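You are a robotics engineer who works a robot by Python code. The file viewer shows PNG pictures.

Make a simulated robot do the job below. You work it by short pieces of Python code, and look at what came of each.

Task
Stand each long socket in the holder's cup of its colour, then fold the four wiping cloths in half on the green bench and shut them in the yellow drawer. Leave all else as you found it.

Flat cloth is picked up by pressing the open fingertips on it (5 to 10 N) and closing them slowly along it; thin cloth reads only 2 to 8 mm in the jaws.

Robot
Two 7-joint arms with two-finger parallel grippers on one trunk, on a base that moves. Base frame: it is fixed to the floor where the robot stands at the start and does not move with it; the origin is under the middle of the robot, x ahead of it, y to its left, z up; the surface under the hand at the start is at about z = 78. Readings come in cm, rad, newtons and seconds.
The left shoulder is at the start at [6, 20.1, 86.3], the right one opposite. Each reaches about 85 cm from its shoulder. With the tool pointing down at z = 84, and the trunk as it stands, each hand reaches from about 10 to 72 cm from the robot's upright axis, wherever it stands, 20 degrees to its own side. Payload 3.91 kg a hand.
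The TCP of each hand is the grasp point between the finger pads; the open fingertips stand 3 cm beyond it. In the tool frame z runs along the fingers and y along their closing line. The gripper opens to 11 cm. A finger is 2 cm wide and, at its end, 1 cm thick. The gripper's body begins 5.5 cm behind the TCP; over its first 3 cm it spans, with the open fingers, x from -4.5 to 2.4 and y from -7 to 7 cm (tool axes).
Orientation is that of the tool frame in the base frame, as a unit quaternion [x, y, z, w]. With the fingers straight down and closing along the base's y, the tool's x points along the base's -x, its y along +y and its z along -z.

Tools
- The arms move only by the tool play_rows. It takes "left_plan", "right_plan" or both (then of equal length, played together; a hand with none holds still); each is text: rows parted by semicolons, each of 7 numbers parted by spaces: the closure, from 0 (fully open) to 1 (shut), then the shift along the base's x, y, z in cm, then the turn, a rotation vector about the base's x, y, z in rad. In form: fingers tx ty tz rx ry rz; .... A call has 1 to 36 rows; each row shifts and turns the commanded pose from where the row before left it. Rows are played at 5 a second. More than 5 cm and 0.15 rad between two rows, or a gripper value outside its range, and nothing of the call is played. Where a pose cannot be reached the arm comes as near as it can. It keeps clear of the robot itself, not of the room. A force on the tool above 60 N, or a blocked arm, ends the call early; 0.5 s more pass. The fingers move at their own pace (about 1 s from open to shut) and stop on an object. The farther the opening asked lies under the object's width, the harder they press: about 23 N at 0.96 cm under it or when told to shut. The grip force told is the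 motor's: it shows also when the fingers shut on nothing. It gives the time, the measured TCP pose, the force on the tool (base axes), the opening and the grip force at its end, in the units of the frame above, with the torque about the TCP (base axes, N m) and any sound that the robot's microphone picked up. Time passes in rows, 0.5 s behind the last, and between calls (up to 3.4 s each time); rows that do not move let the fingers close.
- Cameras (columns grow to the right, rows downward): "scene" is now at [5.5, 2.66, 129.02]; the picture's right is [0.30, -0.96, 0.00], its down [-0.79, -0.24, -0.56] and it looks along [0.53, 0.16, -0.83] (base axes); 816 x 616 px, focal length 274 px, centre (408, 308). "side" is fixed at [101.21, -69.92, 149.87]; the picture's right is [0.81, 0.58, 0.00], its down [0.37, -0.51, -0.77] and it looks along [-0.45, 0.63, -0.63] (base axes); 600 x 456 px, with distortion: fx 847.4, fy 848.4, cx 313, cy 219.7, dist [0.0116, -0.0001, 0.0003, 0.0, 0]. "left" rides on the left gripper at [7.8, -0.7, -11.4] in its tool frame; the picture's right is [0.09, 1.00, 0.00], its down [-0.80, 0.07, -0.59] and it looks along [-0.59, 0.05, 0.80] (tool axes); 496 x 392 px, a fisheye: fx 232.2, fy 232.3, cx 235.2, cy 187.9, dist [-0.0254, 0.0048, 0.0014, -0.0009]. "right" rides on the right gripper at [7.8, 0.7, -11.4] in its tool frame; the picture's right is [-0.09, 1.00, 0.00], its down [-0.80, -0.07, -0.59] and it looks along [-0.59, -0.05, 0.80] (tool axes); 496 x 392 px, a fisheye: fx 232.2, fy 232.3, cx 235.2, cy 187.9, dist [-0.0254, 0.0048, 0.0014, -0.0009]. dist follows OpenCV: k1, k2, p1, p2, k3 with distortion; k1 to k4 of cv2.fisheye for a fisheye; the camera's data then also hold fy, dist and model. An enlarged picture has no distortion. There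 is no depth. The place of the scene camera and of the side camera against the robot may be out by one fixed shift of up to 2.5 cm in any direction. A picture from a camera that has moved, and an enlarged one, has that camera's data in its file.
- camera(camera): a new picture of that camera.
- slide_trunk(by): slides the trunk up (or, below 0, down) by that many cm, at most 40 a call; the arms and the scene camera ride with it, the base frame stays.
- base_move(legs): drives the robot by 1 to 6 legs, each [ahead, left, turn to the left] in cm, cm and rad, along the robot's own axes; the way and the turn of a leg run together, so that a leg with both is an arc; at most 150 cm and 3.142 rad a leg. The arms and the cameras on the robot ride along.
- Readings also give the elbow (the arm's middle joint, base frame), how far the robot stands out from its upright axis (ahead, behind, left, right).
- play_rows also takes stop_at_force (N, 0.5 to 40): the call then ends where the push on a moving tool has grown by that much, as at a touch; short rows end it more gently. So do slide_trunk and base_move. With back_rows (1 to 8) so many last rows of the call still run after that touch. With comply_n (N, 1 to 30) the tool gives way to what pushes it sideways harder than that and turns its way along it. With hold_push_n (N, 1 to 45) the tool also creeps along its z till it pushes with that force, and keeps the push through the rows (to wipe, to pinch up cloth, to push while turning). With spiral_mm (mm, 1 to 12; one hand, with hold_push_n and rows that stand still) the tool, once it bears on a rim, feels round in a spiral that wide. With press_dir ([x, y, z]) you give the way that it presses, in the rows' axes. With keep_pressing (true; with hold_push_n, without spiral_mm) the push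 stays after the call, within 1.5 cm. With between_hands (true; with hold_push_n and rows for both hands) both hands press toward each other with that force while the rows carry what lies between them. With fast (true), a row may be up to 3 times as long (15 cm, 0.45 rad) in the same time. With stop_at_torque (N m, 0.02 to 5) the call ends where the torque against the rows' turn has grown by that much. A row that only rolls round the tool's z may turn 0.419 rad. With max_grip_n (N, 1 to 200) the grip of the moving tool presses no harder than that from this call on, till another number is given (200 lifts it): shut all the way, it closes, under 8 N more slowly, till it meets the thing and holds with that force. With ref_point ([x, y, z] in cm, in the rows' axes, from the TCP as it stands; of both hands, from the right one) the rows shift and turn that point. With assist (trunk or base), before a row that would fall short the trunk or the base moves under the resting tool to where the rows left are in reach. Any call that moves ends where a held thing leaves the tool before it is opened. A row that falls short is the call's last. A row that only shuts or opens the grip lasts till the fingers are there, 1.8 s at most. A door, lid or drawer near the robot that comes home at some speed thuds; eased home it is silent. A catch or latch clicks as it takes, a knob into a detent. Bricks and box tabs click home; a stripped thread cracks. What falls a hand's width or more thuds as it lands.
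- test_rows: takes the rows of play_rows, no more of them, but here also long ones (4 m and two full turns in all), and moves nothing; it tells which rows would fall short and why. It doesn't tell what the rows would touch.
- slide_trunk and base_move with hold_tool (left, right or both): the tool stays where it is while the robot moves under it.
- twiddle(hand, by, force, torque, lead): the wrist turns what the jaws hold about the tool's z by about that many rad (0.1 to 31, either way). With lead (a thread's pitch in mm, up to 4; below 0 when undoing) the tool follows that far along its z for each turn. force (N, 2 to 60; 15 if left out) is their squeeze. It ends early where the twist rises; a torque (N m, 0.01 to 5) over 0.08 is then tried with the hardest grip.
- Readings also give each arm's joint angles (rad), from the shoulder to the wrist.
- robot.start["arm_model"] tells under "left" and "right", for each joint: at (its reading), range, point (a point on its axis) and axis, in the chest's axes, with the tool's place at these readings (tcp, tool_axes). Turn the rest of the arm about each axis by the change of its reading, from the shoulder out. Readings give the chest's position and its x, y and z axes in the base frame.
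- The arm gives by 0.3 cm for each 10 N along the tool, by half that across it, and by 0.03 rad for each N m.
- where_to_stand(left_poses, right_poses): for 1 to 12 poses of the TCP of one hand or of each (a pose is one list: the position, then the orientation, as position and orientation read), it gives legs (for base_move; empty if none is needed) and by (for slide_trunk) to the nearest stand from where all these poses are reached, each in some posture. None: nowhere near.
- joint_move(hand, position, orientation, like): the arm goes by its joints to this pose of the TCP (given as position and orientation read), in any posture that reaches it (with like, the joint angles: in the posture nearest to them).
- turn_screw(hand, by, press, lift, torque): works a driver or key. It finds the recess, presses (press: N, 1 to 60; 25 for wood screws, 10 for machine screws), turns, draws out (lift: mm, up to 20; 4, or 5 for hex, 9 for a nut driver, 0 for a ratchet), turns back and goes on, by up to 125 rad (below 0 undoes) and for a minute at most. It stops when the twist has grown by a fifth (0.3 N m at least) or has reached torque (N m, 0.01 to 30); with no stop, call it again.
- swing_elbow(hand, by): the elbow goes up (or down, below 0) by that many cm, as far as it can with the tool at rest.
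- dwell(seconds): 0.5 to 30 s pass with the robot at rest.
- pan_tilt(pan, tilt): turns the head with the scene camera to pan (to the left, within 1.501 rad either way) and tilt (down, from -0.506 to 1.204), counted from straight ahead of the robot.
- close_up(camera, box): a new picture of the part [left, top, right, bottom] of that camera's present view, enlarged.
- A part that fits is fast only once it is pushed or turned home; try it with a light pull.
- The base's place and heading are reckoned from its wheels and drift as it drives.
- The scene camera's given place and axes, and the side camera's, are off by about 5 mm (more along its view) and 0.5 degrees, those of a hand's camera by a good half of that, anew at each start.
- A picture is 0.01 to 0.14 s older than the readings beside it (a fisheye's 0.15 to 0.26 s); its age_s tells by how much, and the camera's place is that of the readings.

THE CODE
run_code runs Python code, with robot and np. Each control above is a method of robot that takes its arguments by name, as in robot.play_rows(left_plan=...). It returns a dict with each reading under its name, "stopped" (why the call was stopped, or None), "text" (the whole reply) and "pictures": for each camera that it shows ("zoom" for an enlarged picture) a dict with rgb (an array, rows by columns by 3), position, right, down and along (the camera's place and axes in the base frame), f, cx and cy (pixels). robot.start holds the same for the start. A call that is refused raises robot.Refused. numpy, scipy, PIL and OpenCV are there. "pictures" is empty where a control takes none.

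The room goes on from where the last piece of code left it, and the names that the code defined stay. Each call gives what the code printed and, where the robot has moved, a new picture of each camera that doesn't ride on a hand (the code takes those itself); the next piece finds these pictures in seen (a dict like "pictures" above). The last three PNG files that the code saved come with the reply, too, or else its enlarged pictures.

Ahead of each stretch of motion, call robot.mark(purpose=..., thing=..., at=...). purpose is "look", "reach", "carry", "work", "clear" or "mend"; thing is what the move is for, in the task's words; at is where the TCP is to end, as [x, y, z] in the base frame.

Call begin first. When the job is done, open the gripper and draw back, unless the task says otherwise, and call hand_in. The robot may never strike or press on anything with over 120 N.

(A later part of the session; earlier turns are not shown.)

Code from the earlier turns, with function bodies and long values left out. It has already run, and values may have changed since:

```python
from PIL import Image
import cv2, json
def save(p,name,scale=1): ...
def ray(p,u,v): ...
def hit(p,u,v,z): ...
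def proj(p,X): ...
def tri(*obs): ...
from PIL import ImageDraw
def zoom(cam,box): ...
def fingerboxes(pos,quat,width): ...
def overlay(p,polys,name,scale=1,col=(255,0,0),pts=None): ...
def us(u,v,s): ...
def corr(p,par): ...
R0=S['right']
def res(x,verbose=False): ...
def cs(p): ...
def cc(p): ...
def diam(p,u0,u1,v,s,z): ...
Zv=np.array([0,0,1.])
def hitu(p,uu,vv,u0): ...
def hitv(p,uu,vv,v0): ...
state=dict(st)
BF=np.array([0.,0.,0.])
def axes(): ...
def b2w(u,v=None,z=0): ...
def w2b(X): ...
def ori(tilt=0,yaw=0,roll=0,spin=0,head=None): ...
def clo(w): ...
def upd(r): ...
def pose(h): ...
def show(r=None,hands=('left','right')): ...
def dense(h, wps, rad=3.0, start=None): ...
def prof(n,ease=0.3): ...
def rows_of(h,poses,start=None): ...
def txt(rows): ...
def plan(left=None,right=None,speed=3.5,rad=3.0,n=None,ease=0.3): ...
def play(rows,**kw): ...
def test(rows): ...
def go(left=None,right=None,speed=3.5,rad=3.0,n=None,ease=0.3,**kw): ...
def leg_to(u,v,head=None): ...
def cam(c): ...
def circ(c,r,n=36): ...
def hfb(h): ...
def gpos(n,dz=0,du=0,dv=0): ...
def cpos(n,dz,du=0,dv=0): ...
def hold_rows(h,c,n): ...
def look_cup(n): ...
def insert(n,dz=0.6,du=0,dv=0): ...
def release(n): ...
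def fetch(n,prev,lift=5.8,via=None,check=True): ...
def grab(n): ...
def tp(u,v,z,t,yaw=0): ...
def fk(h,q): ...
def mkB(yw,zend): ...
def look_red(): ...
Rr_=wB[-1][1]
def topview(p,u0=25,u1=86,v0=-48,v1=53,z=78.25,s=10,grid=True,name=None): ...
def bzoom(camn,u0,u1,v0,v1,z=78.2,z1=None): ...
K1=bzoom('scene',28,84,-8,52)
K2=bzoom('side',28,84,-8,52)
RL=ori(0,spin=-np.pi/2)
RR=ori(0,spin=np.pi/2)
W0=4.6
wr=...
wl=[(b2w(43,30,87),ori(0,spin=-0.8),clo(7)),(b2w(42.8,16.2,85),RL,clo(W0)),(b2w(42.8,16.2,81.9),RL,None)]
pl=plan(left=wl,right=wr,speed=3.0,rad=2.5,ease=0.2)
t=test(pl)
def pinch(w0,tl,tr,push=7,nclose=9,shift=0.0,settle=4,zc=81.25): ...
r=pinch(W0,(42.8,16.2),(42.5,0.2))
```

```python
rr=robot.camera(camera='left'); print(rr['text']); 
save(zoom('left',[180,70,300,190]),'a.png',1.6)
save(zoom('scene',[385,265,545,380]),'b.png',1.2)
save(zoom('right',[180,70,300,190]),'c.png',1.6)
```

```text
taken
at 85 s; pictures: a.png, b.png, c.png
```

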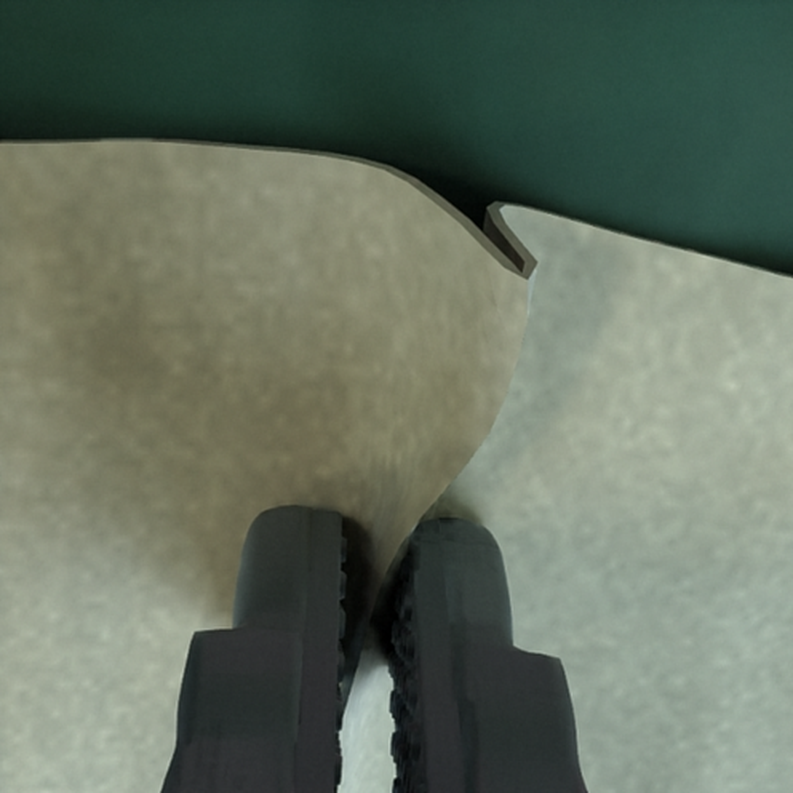

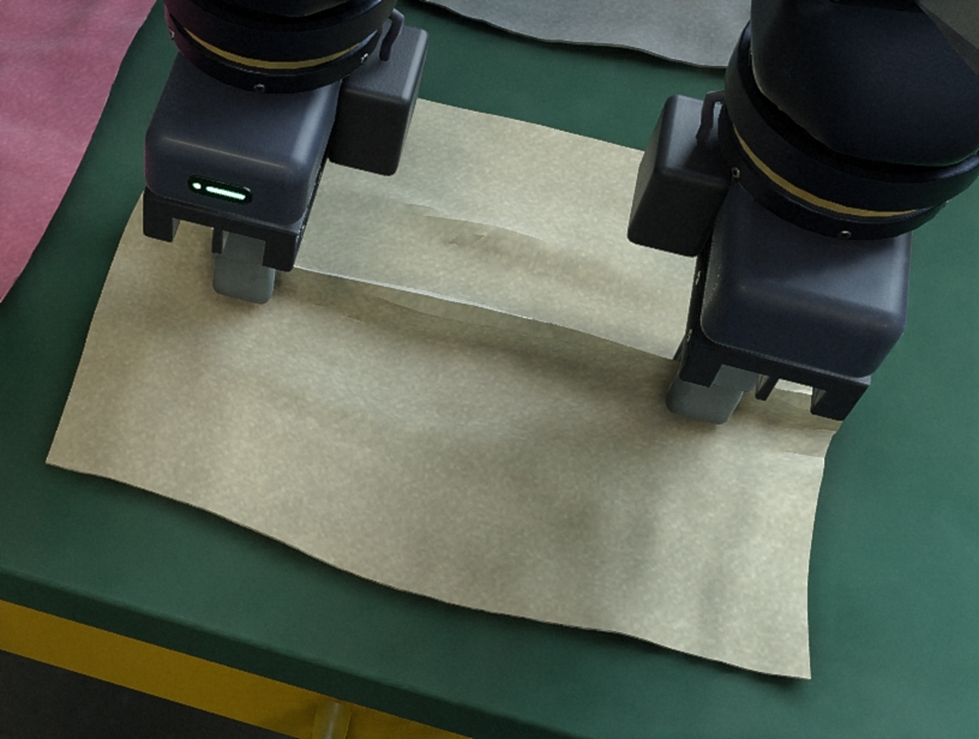

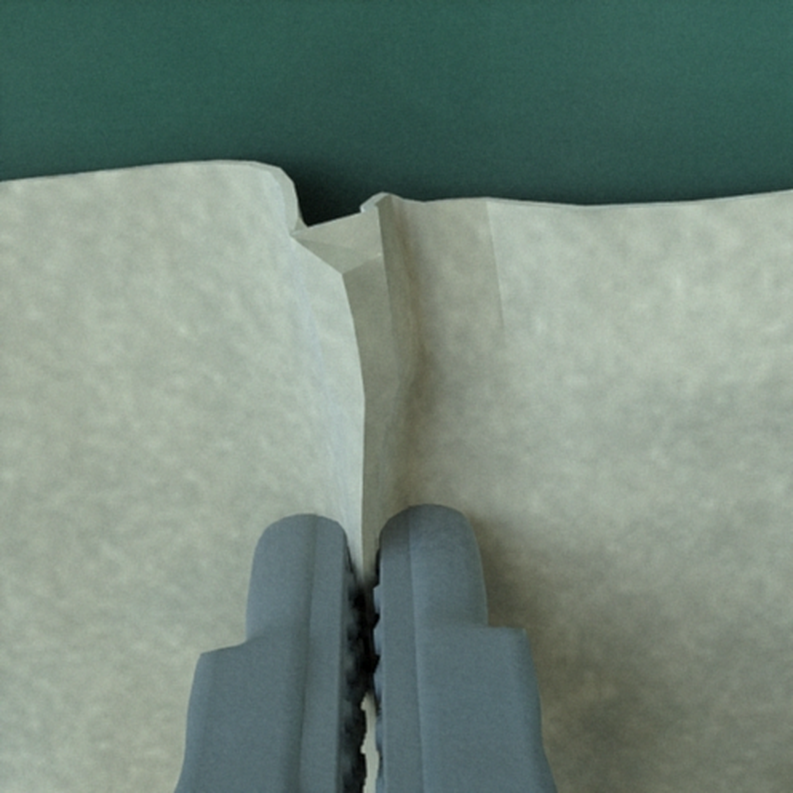

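```python
robot.mark(purpose='work',thing='cream wiping cloth',at=list(b2w(43,-2,93.5)))
pl=plan(left=[(b2w(42.8,16.2,86),RL,1),(b2w(43.5,14.2,93.5),RL,1)],right=[(b2w(42.6,0.25,86),RR,1),(b2w(43.5,-1.75,93.5),RR,1)],speed=1.6)
for h in pl: pl[h]=[[1,0,0,0,0,0,0]]*2+pl[h]
r=play(pl); show(r)
save(zoom('side',[220,20,420,190]),'a.png',1.6)
save(zoom('scene',[385,240,575,380]),'b.png',1.2)
```

```text
stopped: None
left b [43.5  14.18 93.26] zax [-0. -0. -1.] w 0.23 gf 23.6 F [ 0.13  0.06 -0.2 ] elb [ 21.21  35.89 117.3 ]
right b [43.45 -1.82 93.3 ] zax [ 0.  0. -1.] w 0.23 gf 23.2 F [-0.13 -0.06  0.  ] elb [ 13.39  -8.65 119.8 ]
at 89 s; pictures: scene, side, a.png, b.png
```

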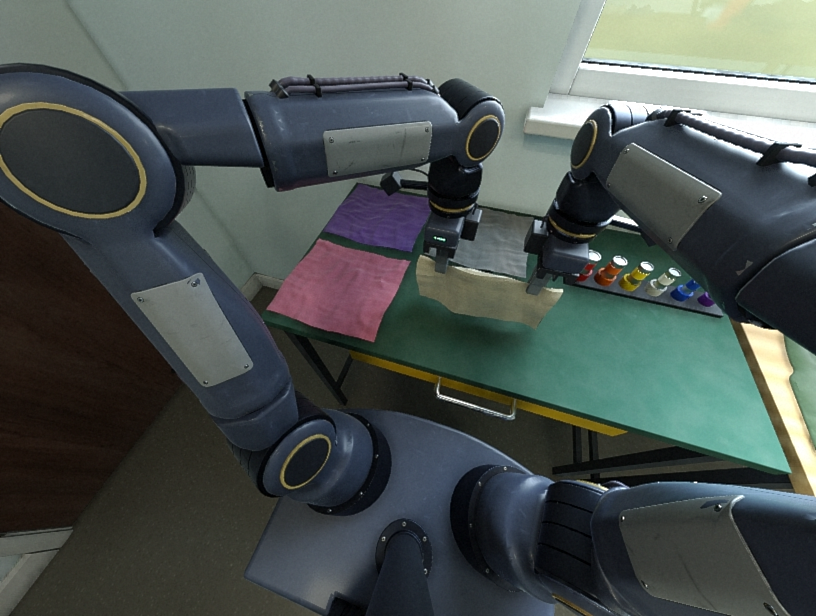

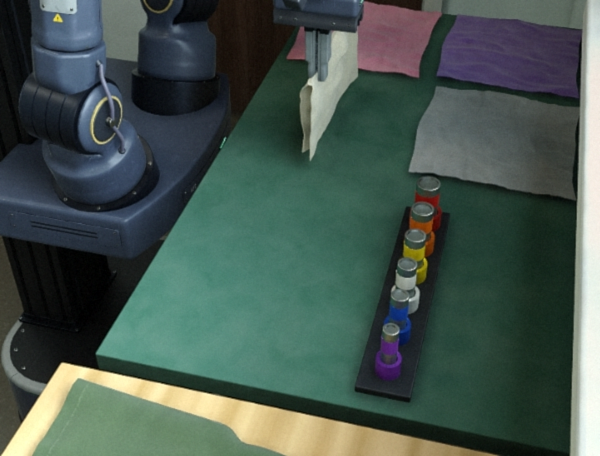

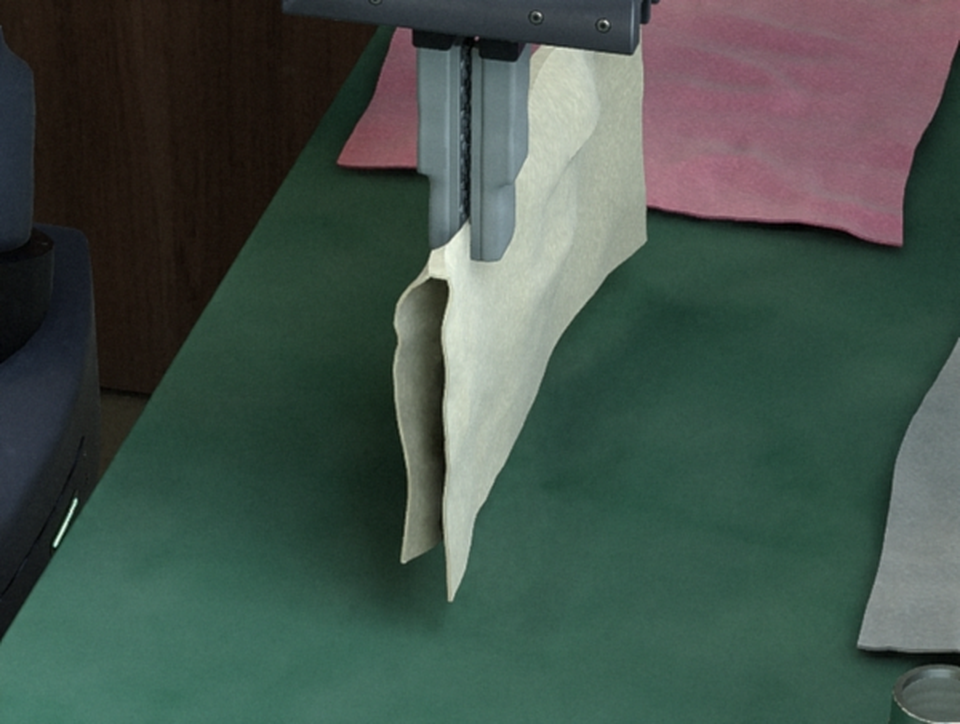

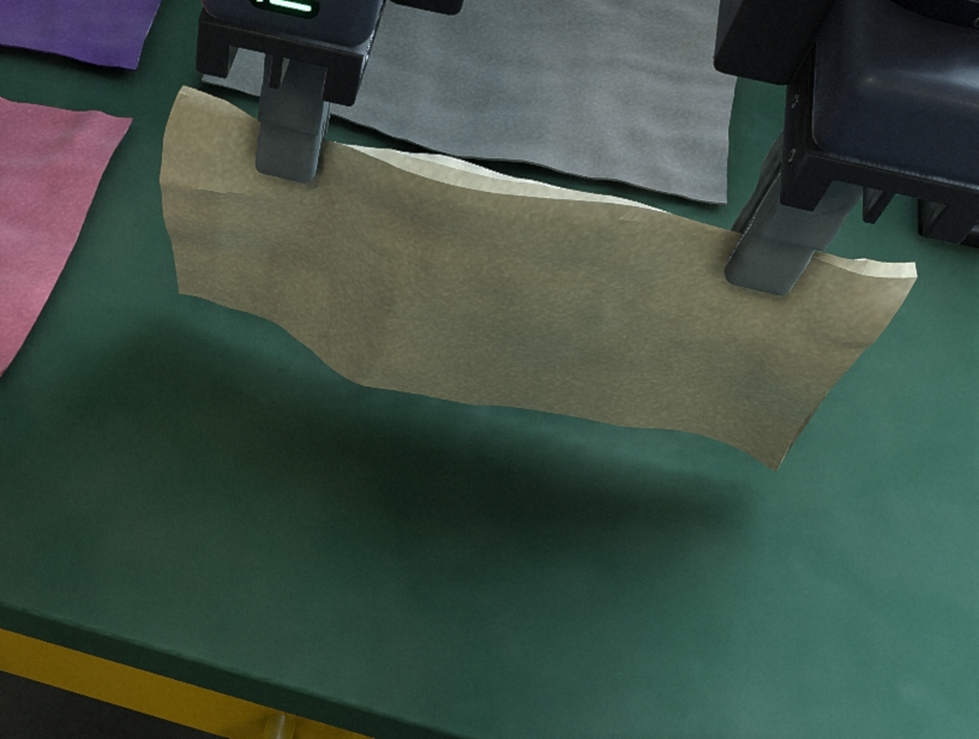

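```python
def tipw(h,u,v,z,t=0,c=None,roll=0,yaw=0):
    R=ori(t,yaw=yaw,roll=roll,spin=(-np.pi/2 if h=='left' else np.pi/2))
    return (b2w(u,v,z)-R.apply([0,0,3]),R,c)
def both(pts,half=8.0,**k):
    # pts: (u,vc,z,tilt,closure) of the fingertips' middle
    return dict(left=[tipw('left',u,v+half,z,t,c,**k) for u,v,z,t,c in pts],right=[tipw('right',u,v-half,z,t,c,**k) for u,v,z,t,c in pts])
def sync(pts,half=8.0,speed=2.6,rad=3.0,ease=0.2,n=None,**k):
    w=both(pts,half,**k); return plan(w['left'],w['right'],speed=speed,rad=rad,ease=ease,n=n)
vc=-17.5
pts=[(50.5,vc+3,90.6,0,1),(50,vc,89.2,0.05,1),(47,vc,86.8,0.2,1),(35.2,vc,79.4,0.55,1)]
pl=sync(pts,speed=2.2,rad=2.0); print(len(pl['left'])); t=test(pl); print(t)
if 'every row' in t:
    robot.mark(purpose='work',thing='cream wiping cloth',at=list(tipw('right',35.2,vc-8,79.4,0.55)[0]))
    r=play(pl); show(r)
    save(zoom('side',[120,150,400,363]),'a.png',1.6)
    save(zoom('scene',[500,260,760,440]),'b.png',1.2)
```

```text
25
every row is in reach
stopped: None
left b [33.67 -9.49 81.92] zax [ 0.52  0.   -0.85] w 0.23 gf 22.9 F [0.68 0.38 2.1 ] elb [ 20.38  16.62 116.5 ]
right b [ 33.53 -25.56  82.01] zax [ 0.53 -0.01 -0.85] w 0.23 gf 23.1 F [ 0.11  0.28 -0.2 ] elb [ -6.54 -34.76 104.9 ]
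at 96 s; pictures: scene, side, a.png, b.png
```

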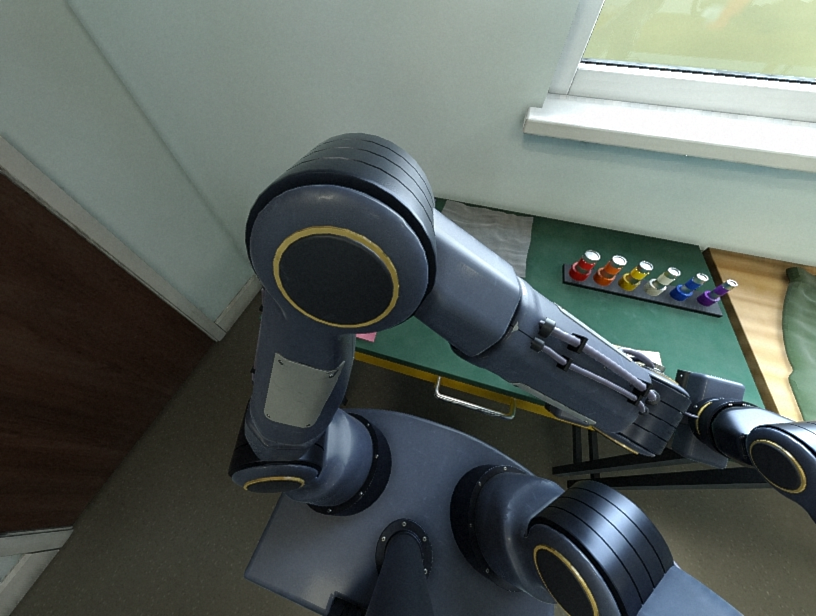

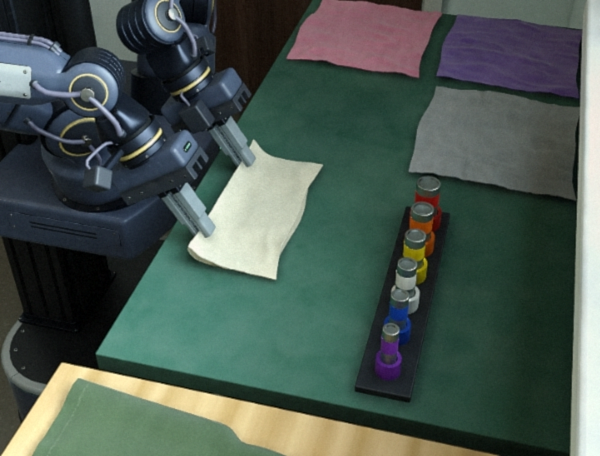

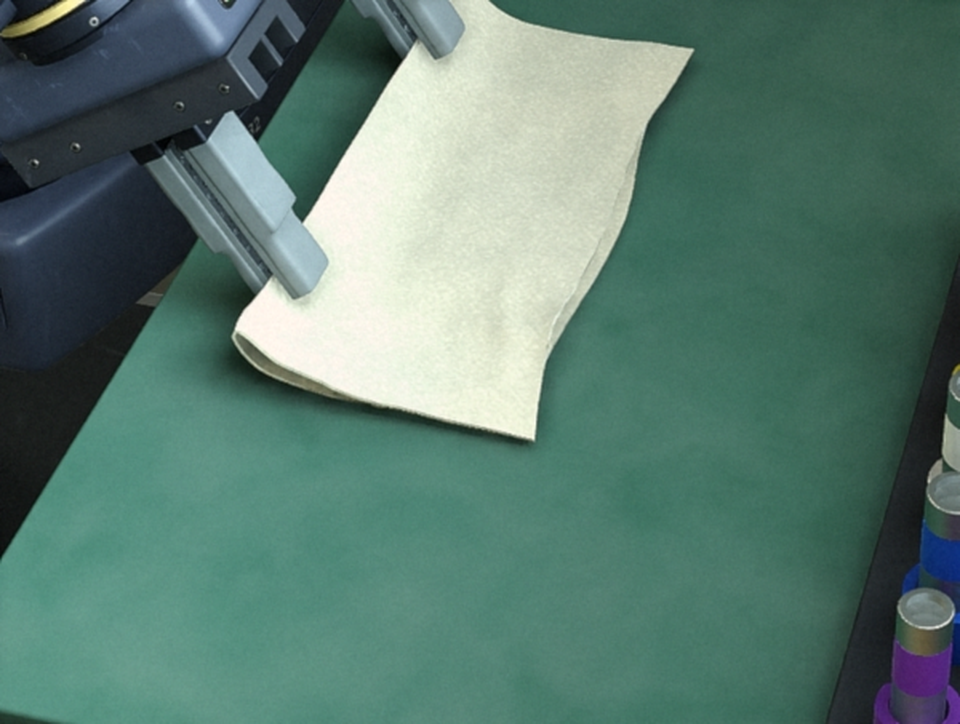

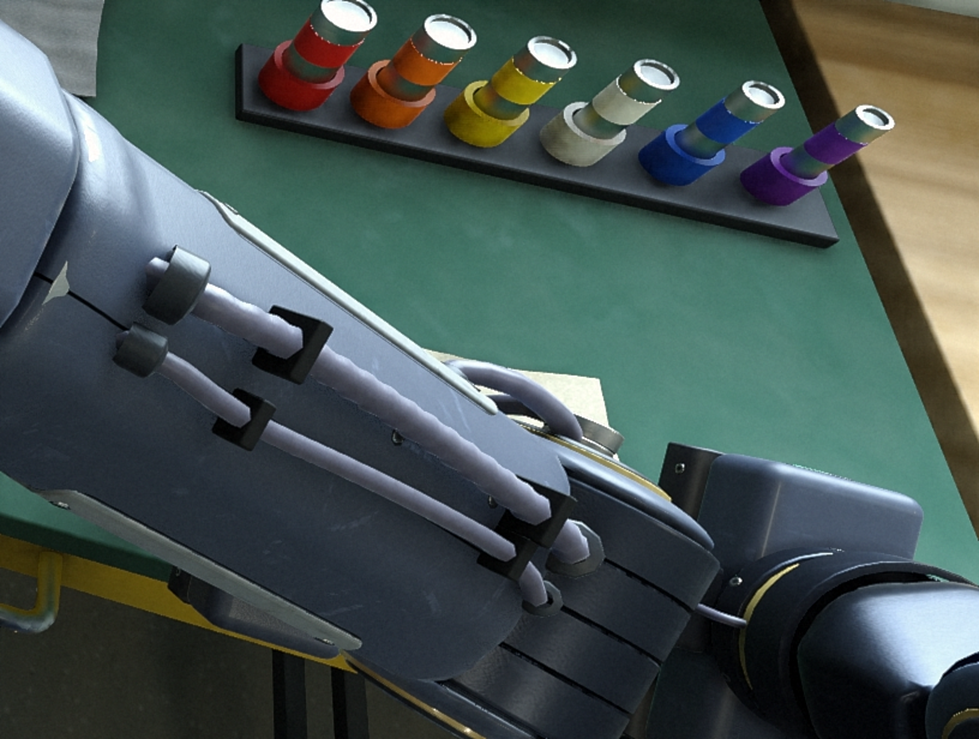

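```python
def letgo(w=1.8):
    return play({h:[[clo(w),0,0,0,0,0,0]] for h in('left','right')})
robot.mark(purpose='clear',thing='cream wiping cloth',at=list(tipw('right',33,vc-8,83,0.5)[0]))
letgo()
pts=[(32.8,vc,82.6,0.5,clo(2.2)),(38,vc+5,86.5,0.3,clo(3)),(56,6,86.5,0.05,clo(W0)),(68.7,8.4,82.5,0,None),(68.7,8.4,79.0,0,None)]
pl=sync(pts,speed=3.4,rad=2.5); print(len(pl['left'])); t=test(pl); print(t)
if 'every row' in t:
    robot.mark(purpose='reach',thing='grey wiping cloth',at=list(b2w(68.6,0.4,82)))
    r=play(pl); show(r)
    save(zoom('side',[150,130,350,290]),'a.png',1.6)
    topview(bzoom('scene',28,50,-34,-2),27,52,-36,0,s=25,name='b.png')
```

```text
20
every row is in reach
stopped: None
left b [68.65 16.46 81.98] zax [ 0. -0. -1.] w 4.62 gf 0.0 F [ 0.09 -0.04  0.2 ] elb [ 39.18  27.74 103.9 ]
right b [68.69  0.41 82.02] zax [-0.01  0.   -1.  ] w 4.65 gf 0.1 F [-0.02  0.22  0.  ] elb [ 37.85  -5.15 104.8 ]
at 102 s; pictures: scene, side, a.png, b.png
```

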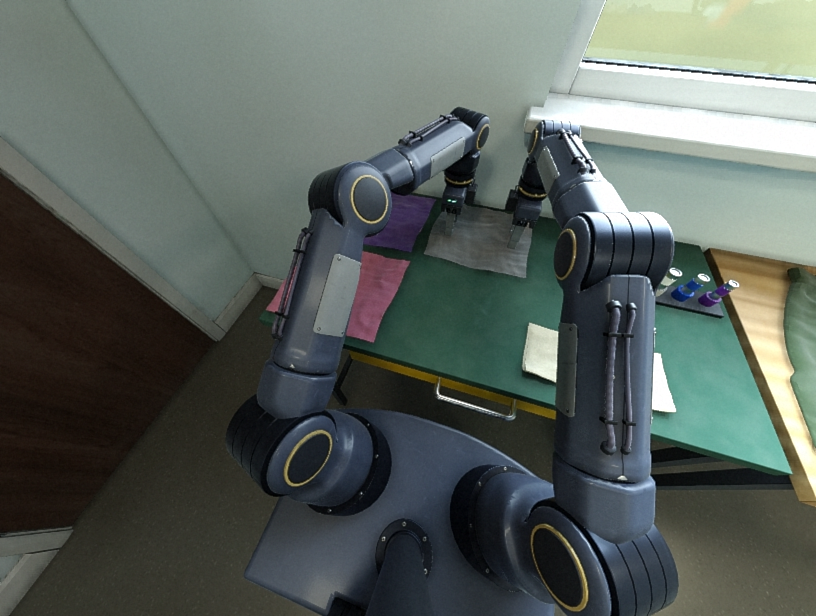

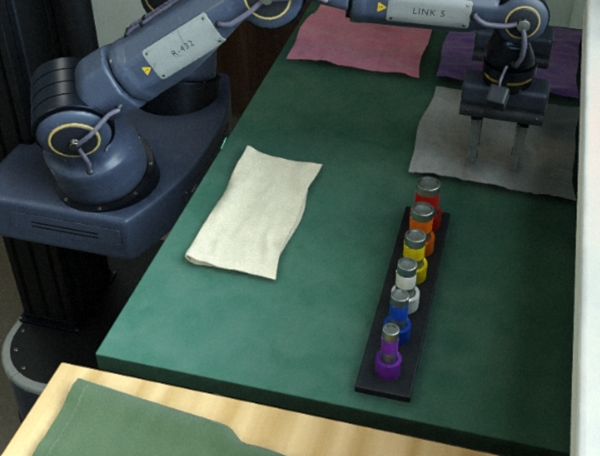

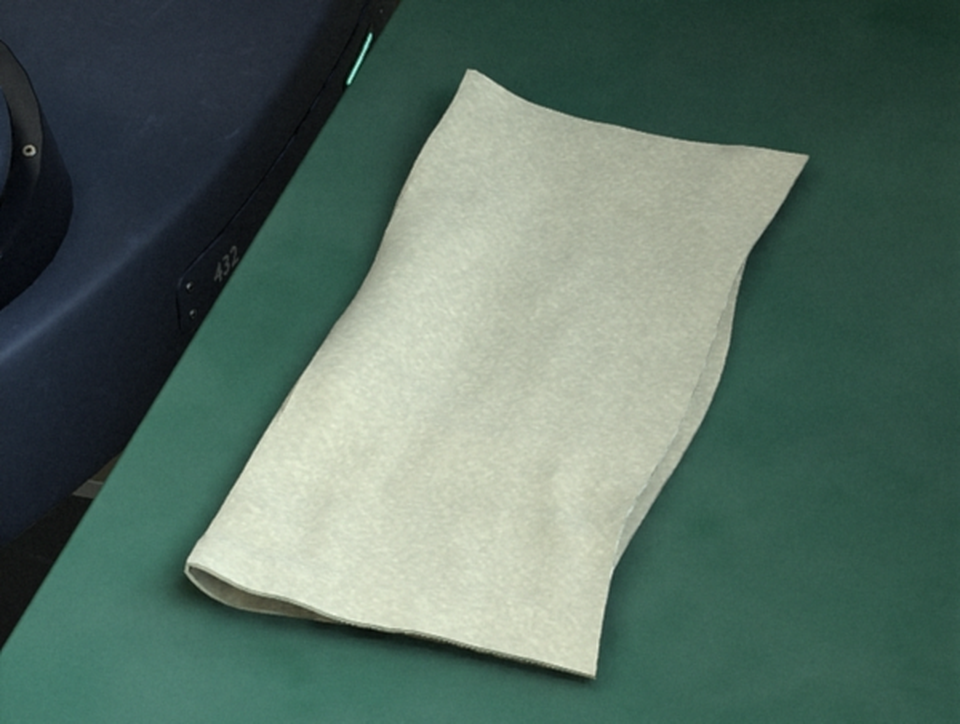

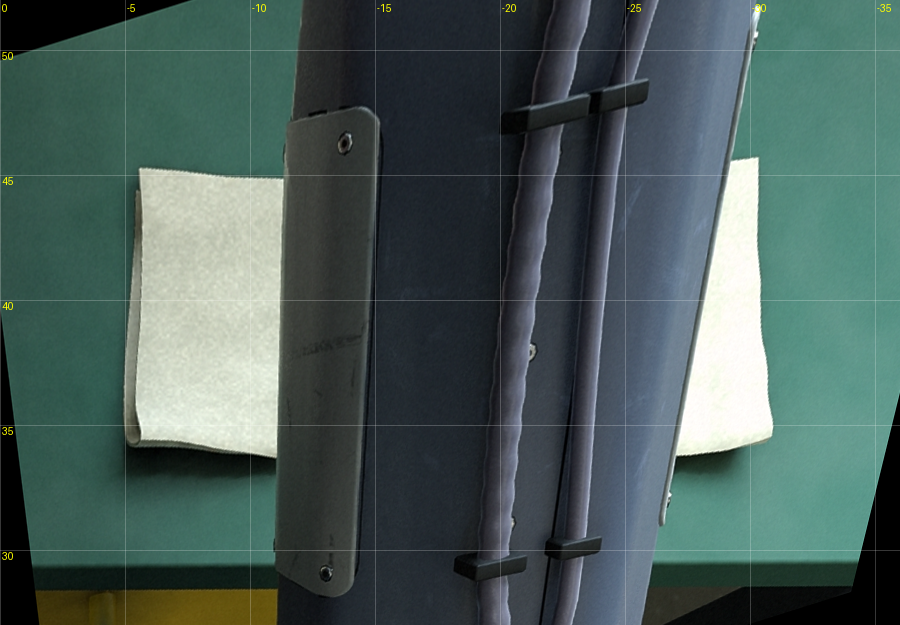

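```python
robot.mark(purpose='work',thing='grey wiping cloth',at=list(b2w(68.6,0.4,81.2)))
r=pinch(W0,(68.85,16.4),(68.55,0.4),settle=3)
save(zoom('right',[150,60,330,190]),'a.png',1.4); save(zoom('left',[150,60,330,190]),'b.png',1.4)
ok=all(0.12<state[h+'_width']<1.2 for h in('left','right'))
if ok:
    pl=sync([(68.4,8.4,82,0.03,1),(64,8.6,90.6,0.12,1)],speed=1.6)
    for h in pl: pl[h]=[[1,0,0,0,0,0,0]]*1+pl[h]
    t=test(pl); print(t)
    if 'every row' in t:
        robot.mark(purpose='work',thing='grey wiping cloth',at=list(b2w(63.6,0.6,93.6)))
        r=play(pl); show(r)
        save(zoom('side',[370,20,590,200]),'c.png',1.6)
```

```text
stopped: None
left b [68.83 16.33 81.15] zax [ 0.  0. -1.] w 0.23 gf 22.9 F [-0.23  0.52  7.  ] elb [ 39.52  27.5  103.3 ]
right b [68.51  0.4  81.08] zax [ 0.  0. -1.] w 0.57 gf 2.3 F [-0.59 -0.42  7.2 ] elb [ 37.73  -5.21 105.  ]
every row is in reach
stopped: None
left b [63.62 16.65 93.21] zax [ 0.11 -0.   -0.99] w 0.23 gf 23.2 F [-0.01 -0.32  0.5 ] elb [ 32.89  30.04 111.4 ]
right b [63.66  0.62 93.26] zax [ 0.12 -0.   -0.99] w 0.23 gf 23.0 F [0.03 0.63 0.  ] elb [ 30.67  -6.58 112.8 ]
at 114 s; pictures: scene, side, a.png, b.png, c.png
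```

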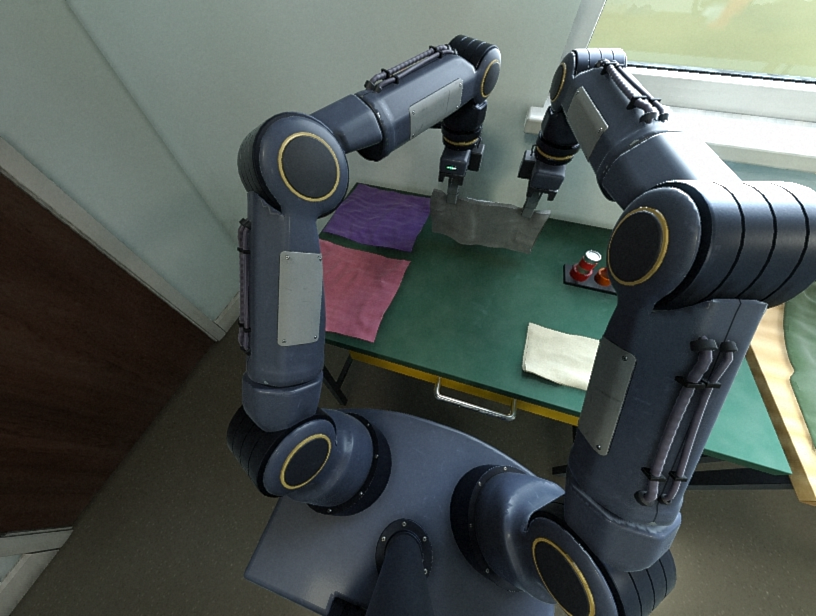

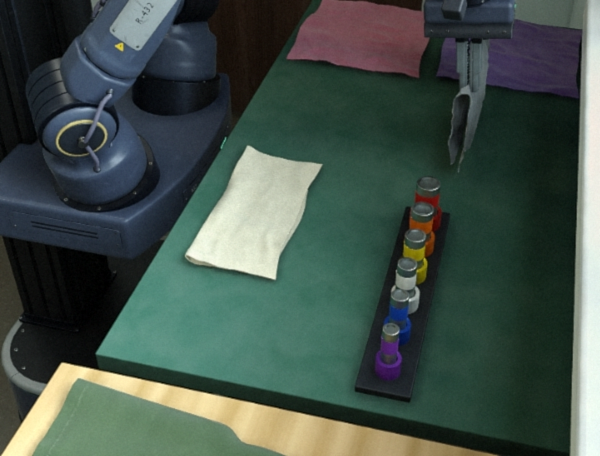

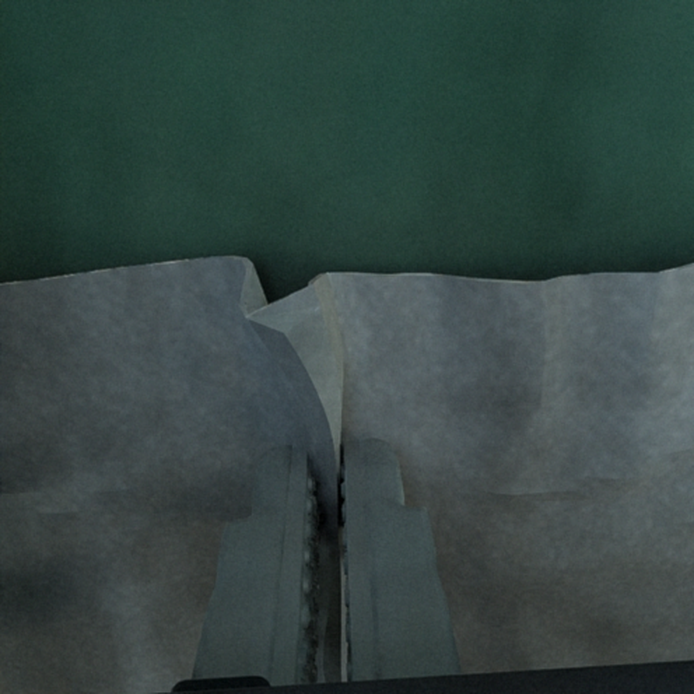

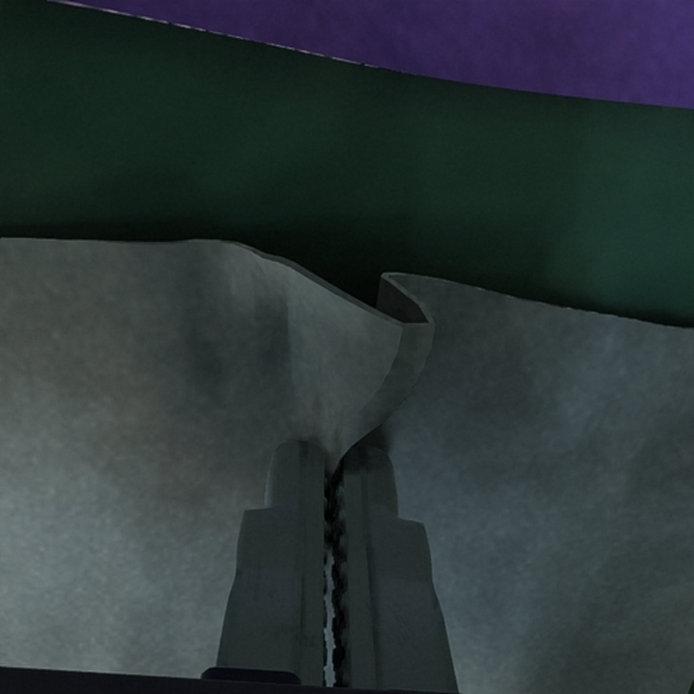

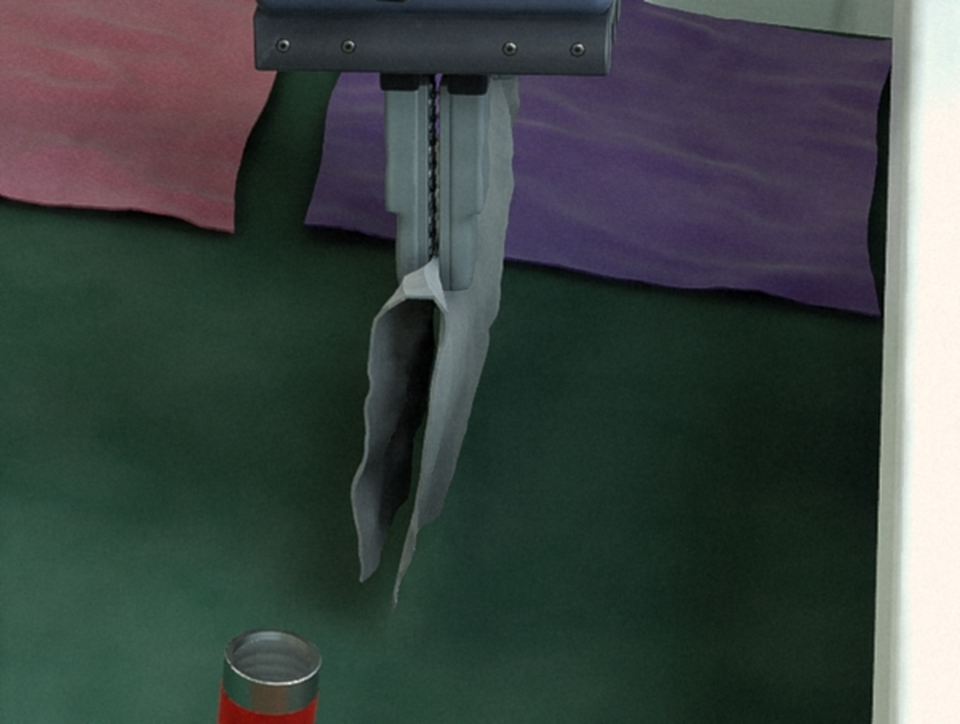

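```python
vc=9.0
pl=sync([(53,vc,90.2,0.12,1),(47,vc,86.6,0.22,1),(35.2,vc,79.4,0.55,1)],speed=2.2,rad=2.5); t=test(pl); print(t); assert 'every row' in t
robot.mark(purpose='work',thing='grey wiping cloth',at=list(tipw('right',35.2,vc-8,79.4,0.55)[0]))
r=play(pl); show(r)
robot.mark(purpose='clear',thing='grey wiping cloth',at=list(b2w(42.6,2.4,87)))
letgo()
pl=sync([(32.8,vc,82.6,0.5,clo(2.2)),(36,vc+0.5,85,0.3,clo(3)),(42.6,10.4,84,0,clo(W0))],speed=2.8,rad=2.0); t=test(pl); print(t); assert 'every row' in t
r=play(pl); show(r)
M1=zoom('scene',[240,300,400,420]); save(M1,'a.png',1.1)
M2=zoom('side',[0,200,260,400]); save(M2,'b.png',1.5)
save(zoom('side',[200,60,400,210]),'c.png',1.5)
```

```text
every row is in reach
stopped: None
left b [33.72 17.   81.88] zax [ 0.53 -0.01 -0.85] w 0.23 gf 23.4 F [0.77 0.88 2.  ] elb [ 11.41  39.1  118.3 ]
right b [33.59  1.01 81.96] zax [ 0.52  0.   -0.85] w 0.23 gf 22.9 F [0.04 0.09 0.1 ] elb [ 10.54 -19.76 119.3 ]
every row is in reach
stopped: None
left b [42.62 18.45 86.97] zax [-0.01 -0.   -1.  ] w 4.7 gf 0.1 F [-0.06  0.13  0.1 ] elb [ 19.11  36.27 118.  ]
right b [42.6   2.35 86.99] zax [ 0. -0. -1.] w 4.7 gf 0.0 F [-0.09  0.04  0.  ] elb [ 16.64 -10.53 119.5 ]
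at 124 s; pictures: scene, side, a.png, b.png, c.png
```

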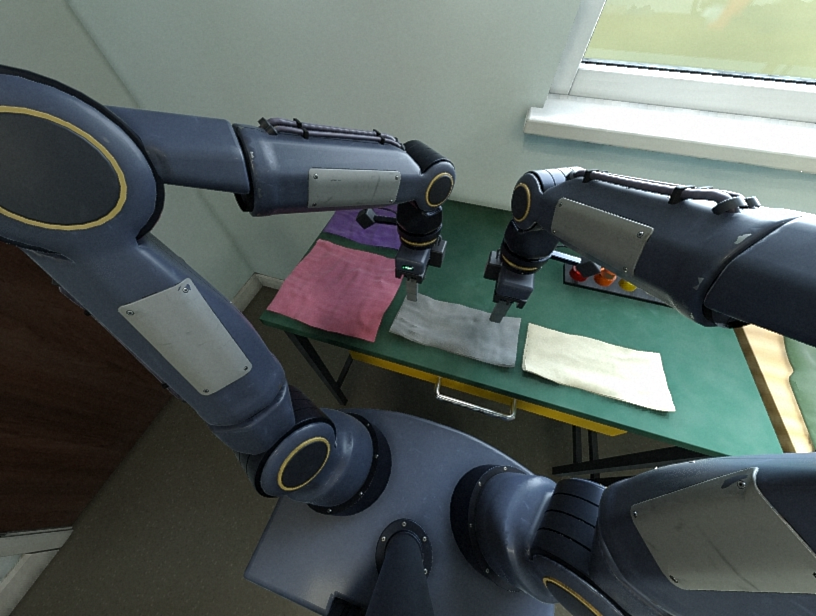

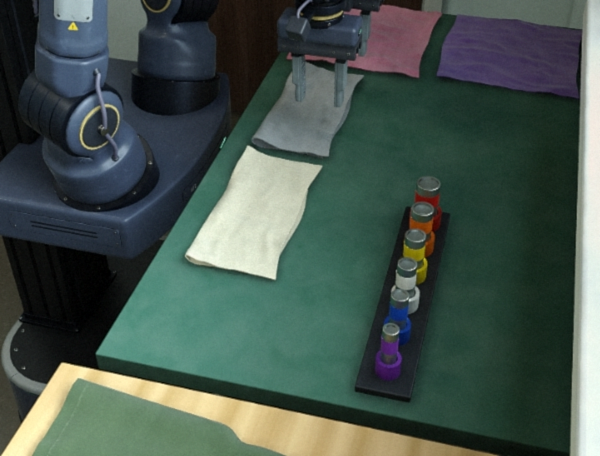

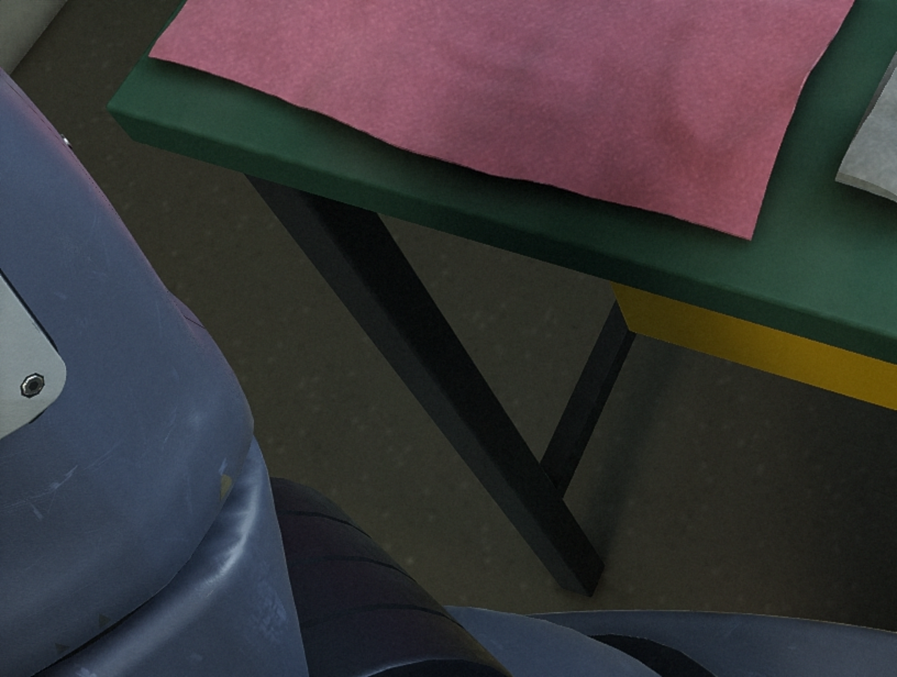

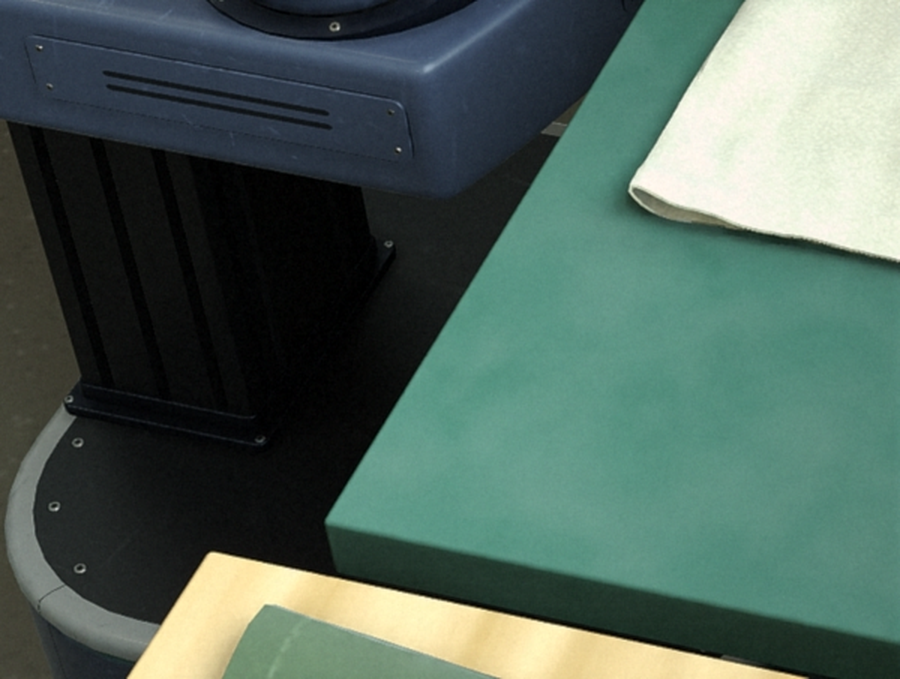

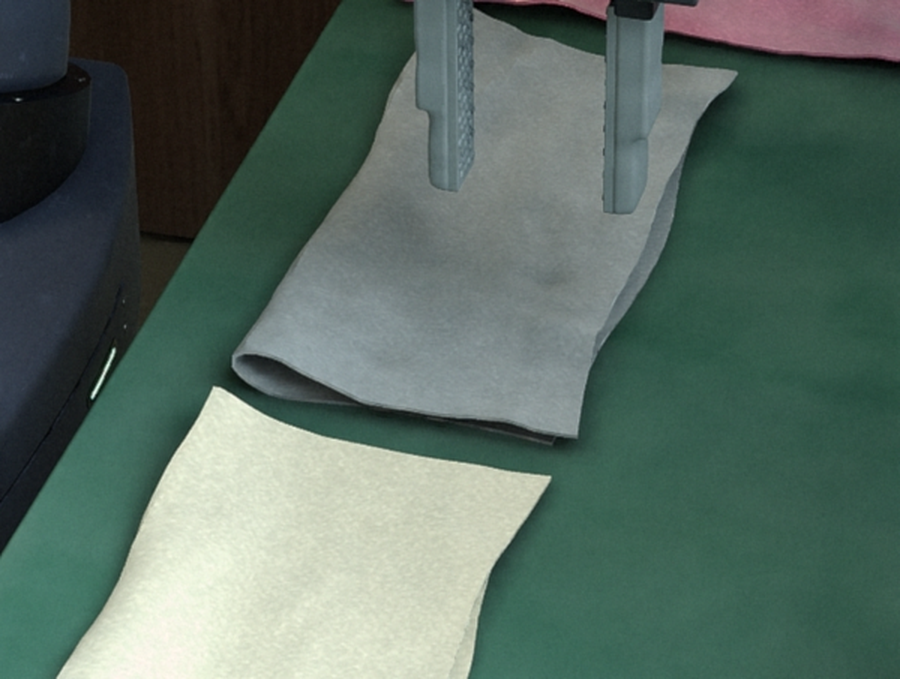

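```python
print('leg foot',[w2b(hit(cc(M1),*us(*q,1.1),0)) for q in [(592,597),(605,567),(560,588)]])
for z in (20,25,30,35):
    print(z,'column foot',[w2b(hit(cs(M2),*us(*q,1.5),z))[:2]-[4.5,8] for q in [(65,405),(262,443),(392,245)]],'rim',[w2b(hit(cs(M2),*us(*q,1.5),z))[:2]-[4.5,8] for q in [(5,520),(38,605),(130,640)]])
    print('   front rim (start, right cam)',[hit(R0,*us(*q,2),z)[:2] for q in [(315,5),(340,38),(400,55),(470,48),(580,38),(630,0)]])
print([w2b(hitv(cs(M2),*us(*q,1.5),8-22.5)) for q in [(425,72),(445,197)]])
```

```text
leg foot [array([31.86, 46.28,  0.  ]), array([34.35, 46.27,  0.  ]), array([31.73, 49.04,  0.  ])]
20 column foot [array([-27.23,  -4.24]), array([-13.95,  -4.04]), array([-14.01,  14.5 ])] rim [array([-25.76, -13.69]), array([-20.45, -19.04]), array([-14.04, -20.  ])]
   front rim (start, right cam) [array([ 12.44, -24.12]), array([ 19.07, -20.89]), array([ 23.69, -12.2 ]), array([23.87, -1.85]), array([22.69, 14.59]), array([15.65, 22.91])]
25 column foot [array([-23.66,  -8.37]), array([-10.89,  -8.18]), array([-10.95,   9.64])] rim [array([-22.24, -17.45]), array([-17.14, -22.59]), array([-10.98, -23.52])]
   front rim (start, right cam) [array([ 13.63, -22.62]), array([ 19.81, -19.61]), array([ 24.11, -11.51]), array([24.27, -1.88]), array([23.17, 13.44]), array([16.62, 21.19])]
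30 column foot [array([-20.09, -12.5 ]), array([ -7.84, -12.31]), array([-7.89,  4.78])] rim [array([-18.73, -21.22]), array([-13.83, -26.15]), array([ -7.92, -27.03])]
   front rim (start, right cam) [array([ 14.81, -21.11]), array([ 20.54, -18.33]), array([ 24.53, -10.82]), array([24.68, -1.9 ]), array([23.66, 12.29]), array([17.58, 19.46])]
35 column foot [array([-16.51, -16.63]), array([ -4.78, -16.45]), array([-4.83, -0.08])] rim [array([-15.21, -24.98]), array([-10.52, -29.7 ]), array([ -4.86, -30.55])]
   front rim (start, right cam) [array([ 16.  , -19.61]), array([ 21.27, -17.04]), array([ 24.94, -10.14]), array([25.08, -1.92]), array([24.14, 11.14]), array([18.55, 17.74])]
[array([ 17.06, -14.5 ,  69.08]), array([ 16.97, -14.5 ,  61.76])]
at 124 s; pictures: none, as the robot has not moved
```

```python
robot.mark(purpose='reach',thing='pink wiping cloth',at=list(b2w(42.6,28.4,87)))
lg=leg_to(4.4,34); lg[2]=0.0; print(lg)
r=upd(robot.base_move(legs=[lg])); show(r); print(state['robot x, y, heading'],w2b(state['chest position']))
seen_sc=cam('scene')
def bzoom(camn,u0,u1,v0,v1,z=78.2,z1=None):
    f=(cc if camn=='scene' else cs); p=f(cam(camn)); uv=proj(p,[b2w(u,v,zz) for u in(u0,u1) for v in(v0,v1) for zz in (z,z if z1 is None else z1)])
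    H,W=p['rgb'].shape[:2]; lo=np.clip(uv.min(0),0,[W,H]); hi=np.clip(uv.max(0),0,[W,H])
    return f(zoom(camn,[int(lo[0]),int(lo[1]),int(hi[0]),int(hi[1])]))
K1=bzoom('scene',28,84,-8,52); topview(K1,27,85,-10,53,s=15,name='a.png')
G1=zoom('side',[300,0,460,120]); overlay(cs(G1),hfb('left')+hfb('right'),'b.png',1.5)
```

```text
[0.1404022526707234, 26.059678908871398, 0.0]
stopped: None
left b [42.68 44.67 86.97] zax [-0.01 -0.   -1.  ] w 4.7 gf 0.1 F [0.16 0.15 0.2 ] elb [ 19.16  62.48 118.  ]
right b [42.61 28.55 87.05] zax [ 0. -0. -1.] w 4.7 gf 0.1 F [0.04 0.09 0.1 ] elb [ 16.66  15.58 119.5 ]
[-8.01, 33.57, 0.367] [ 4.55 34.22 86.32]
at 126 s; pictures: scene, side, a.png, b.png
```

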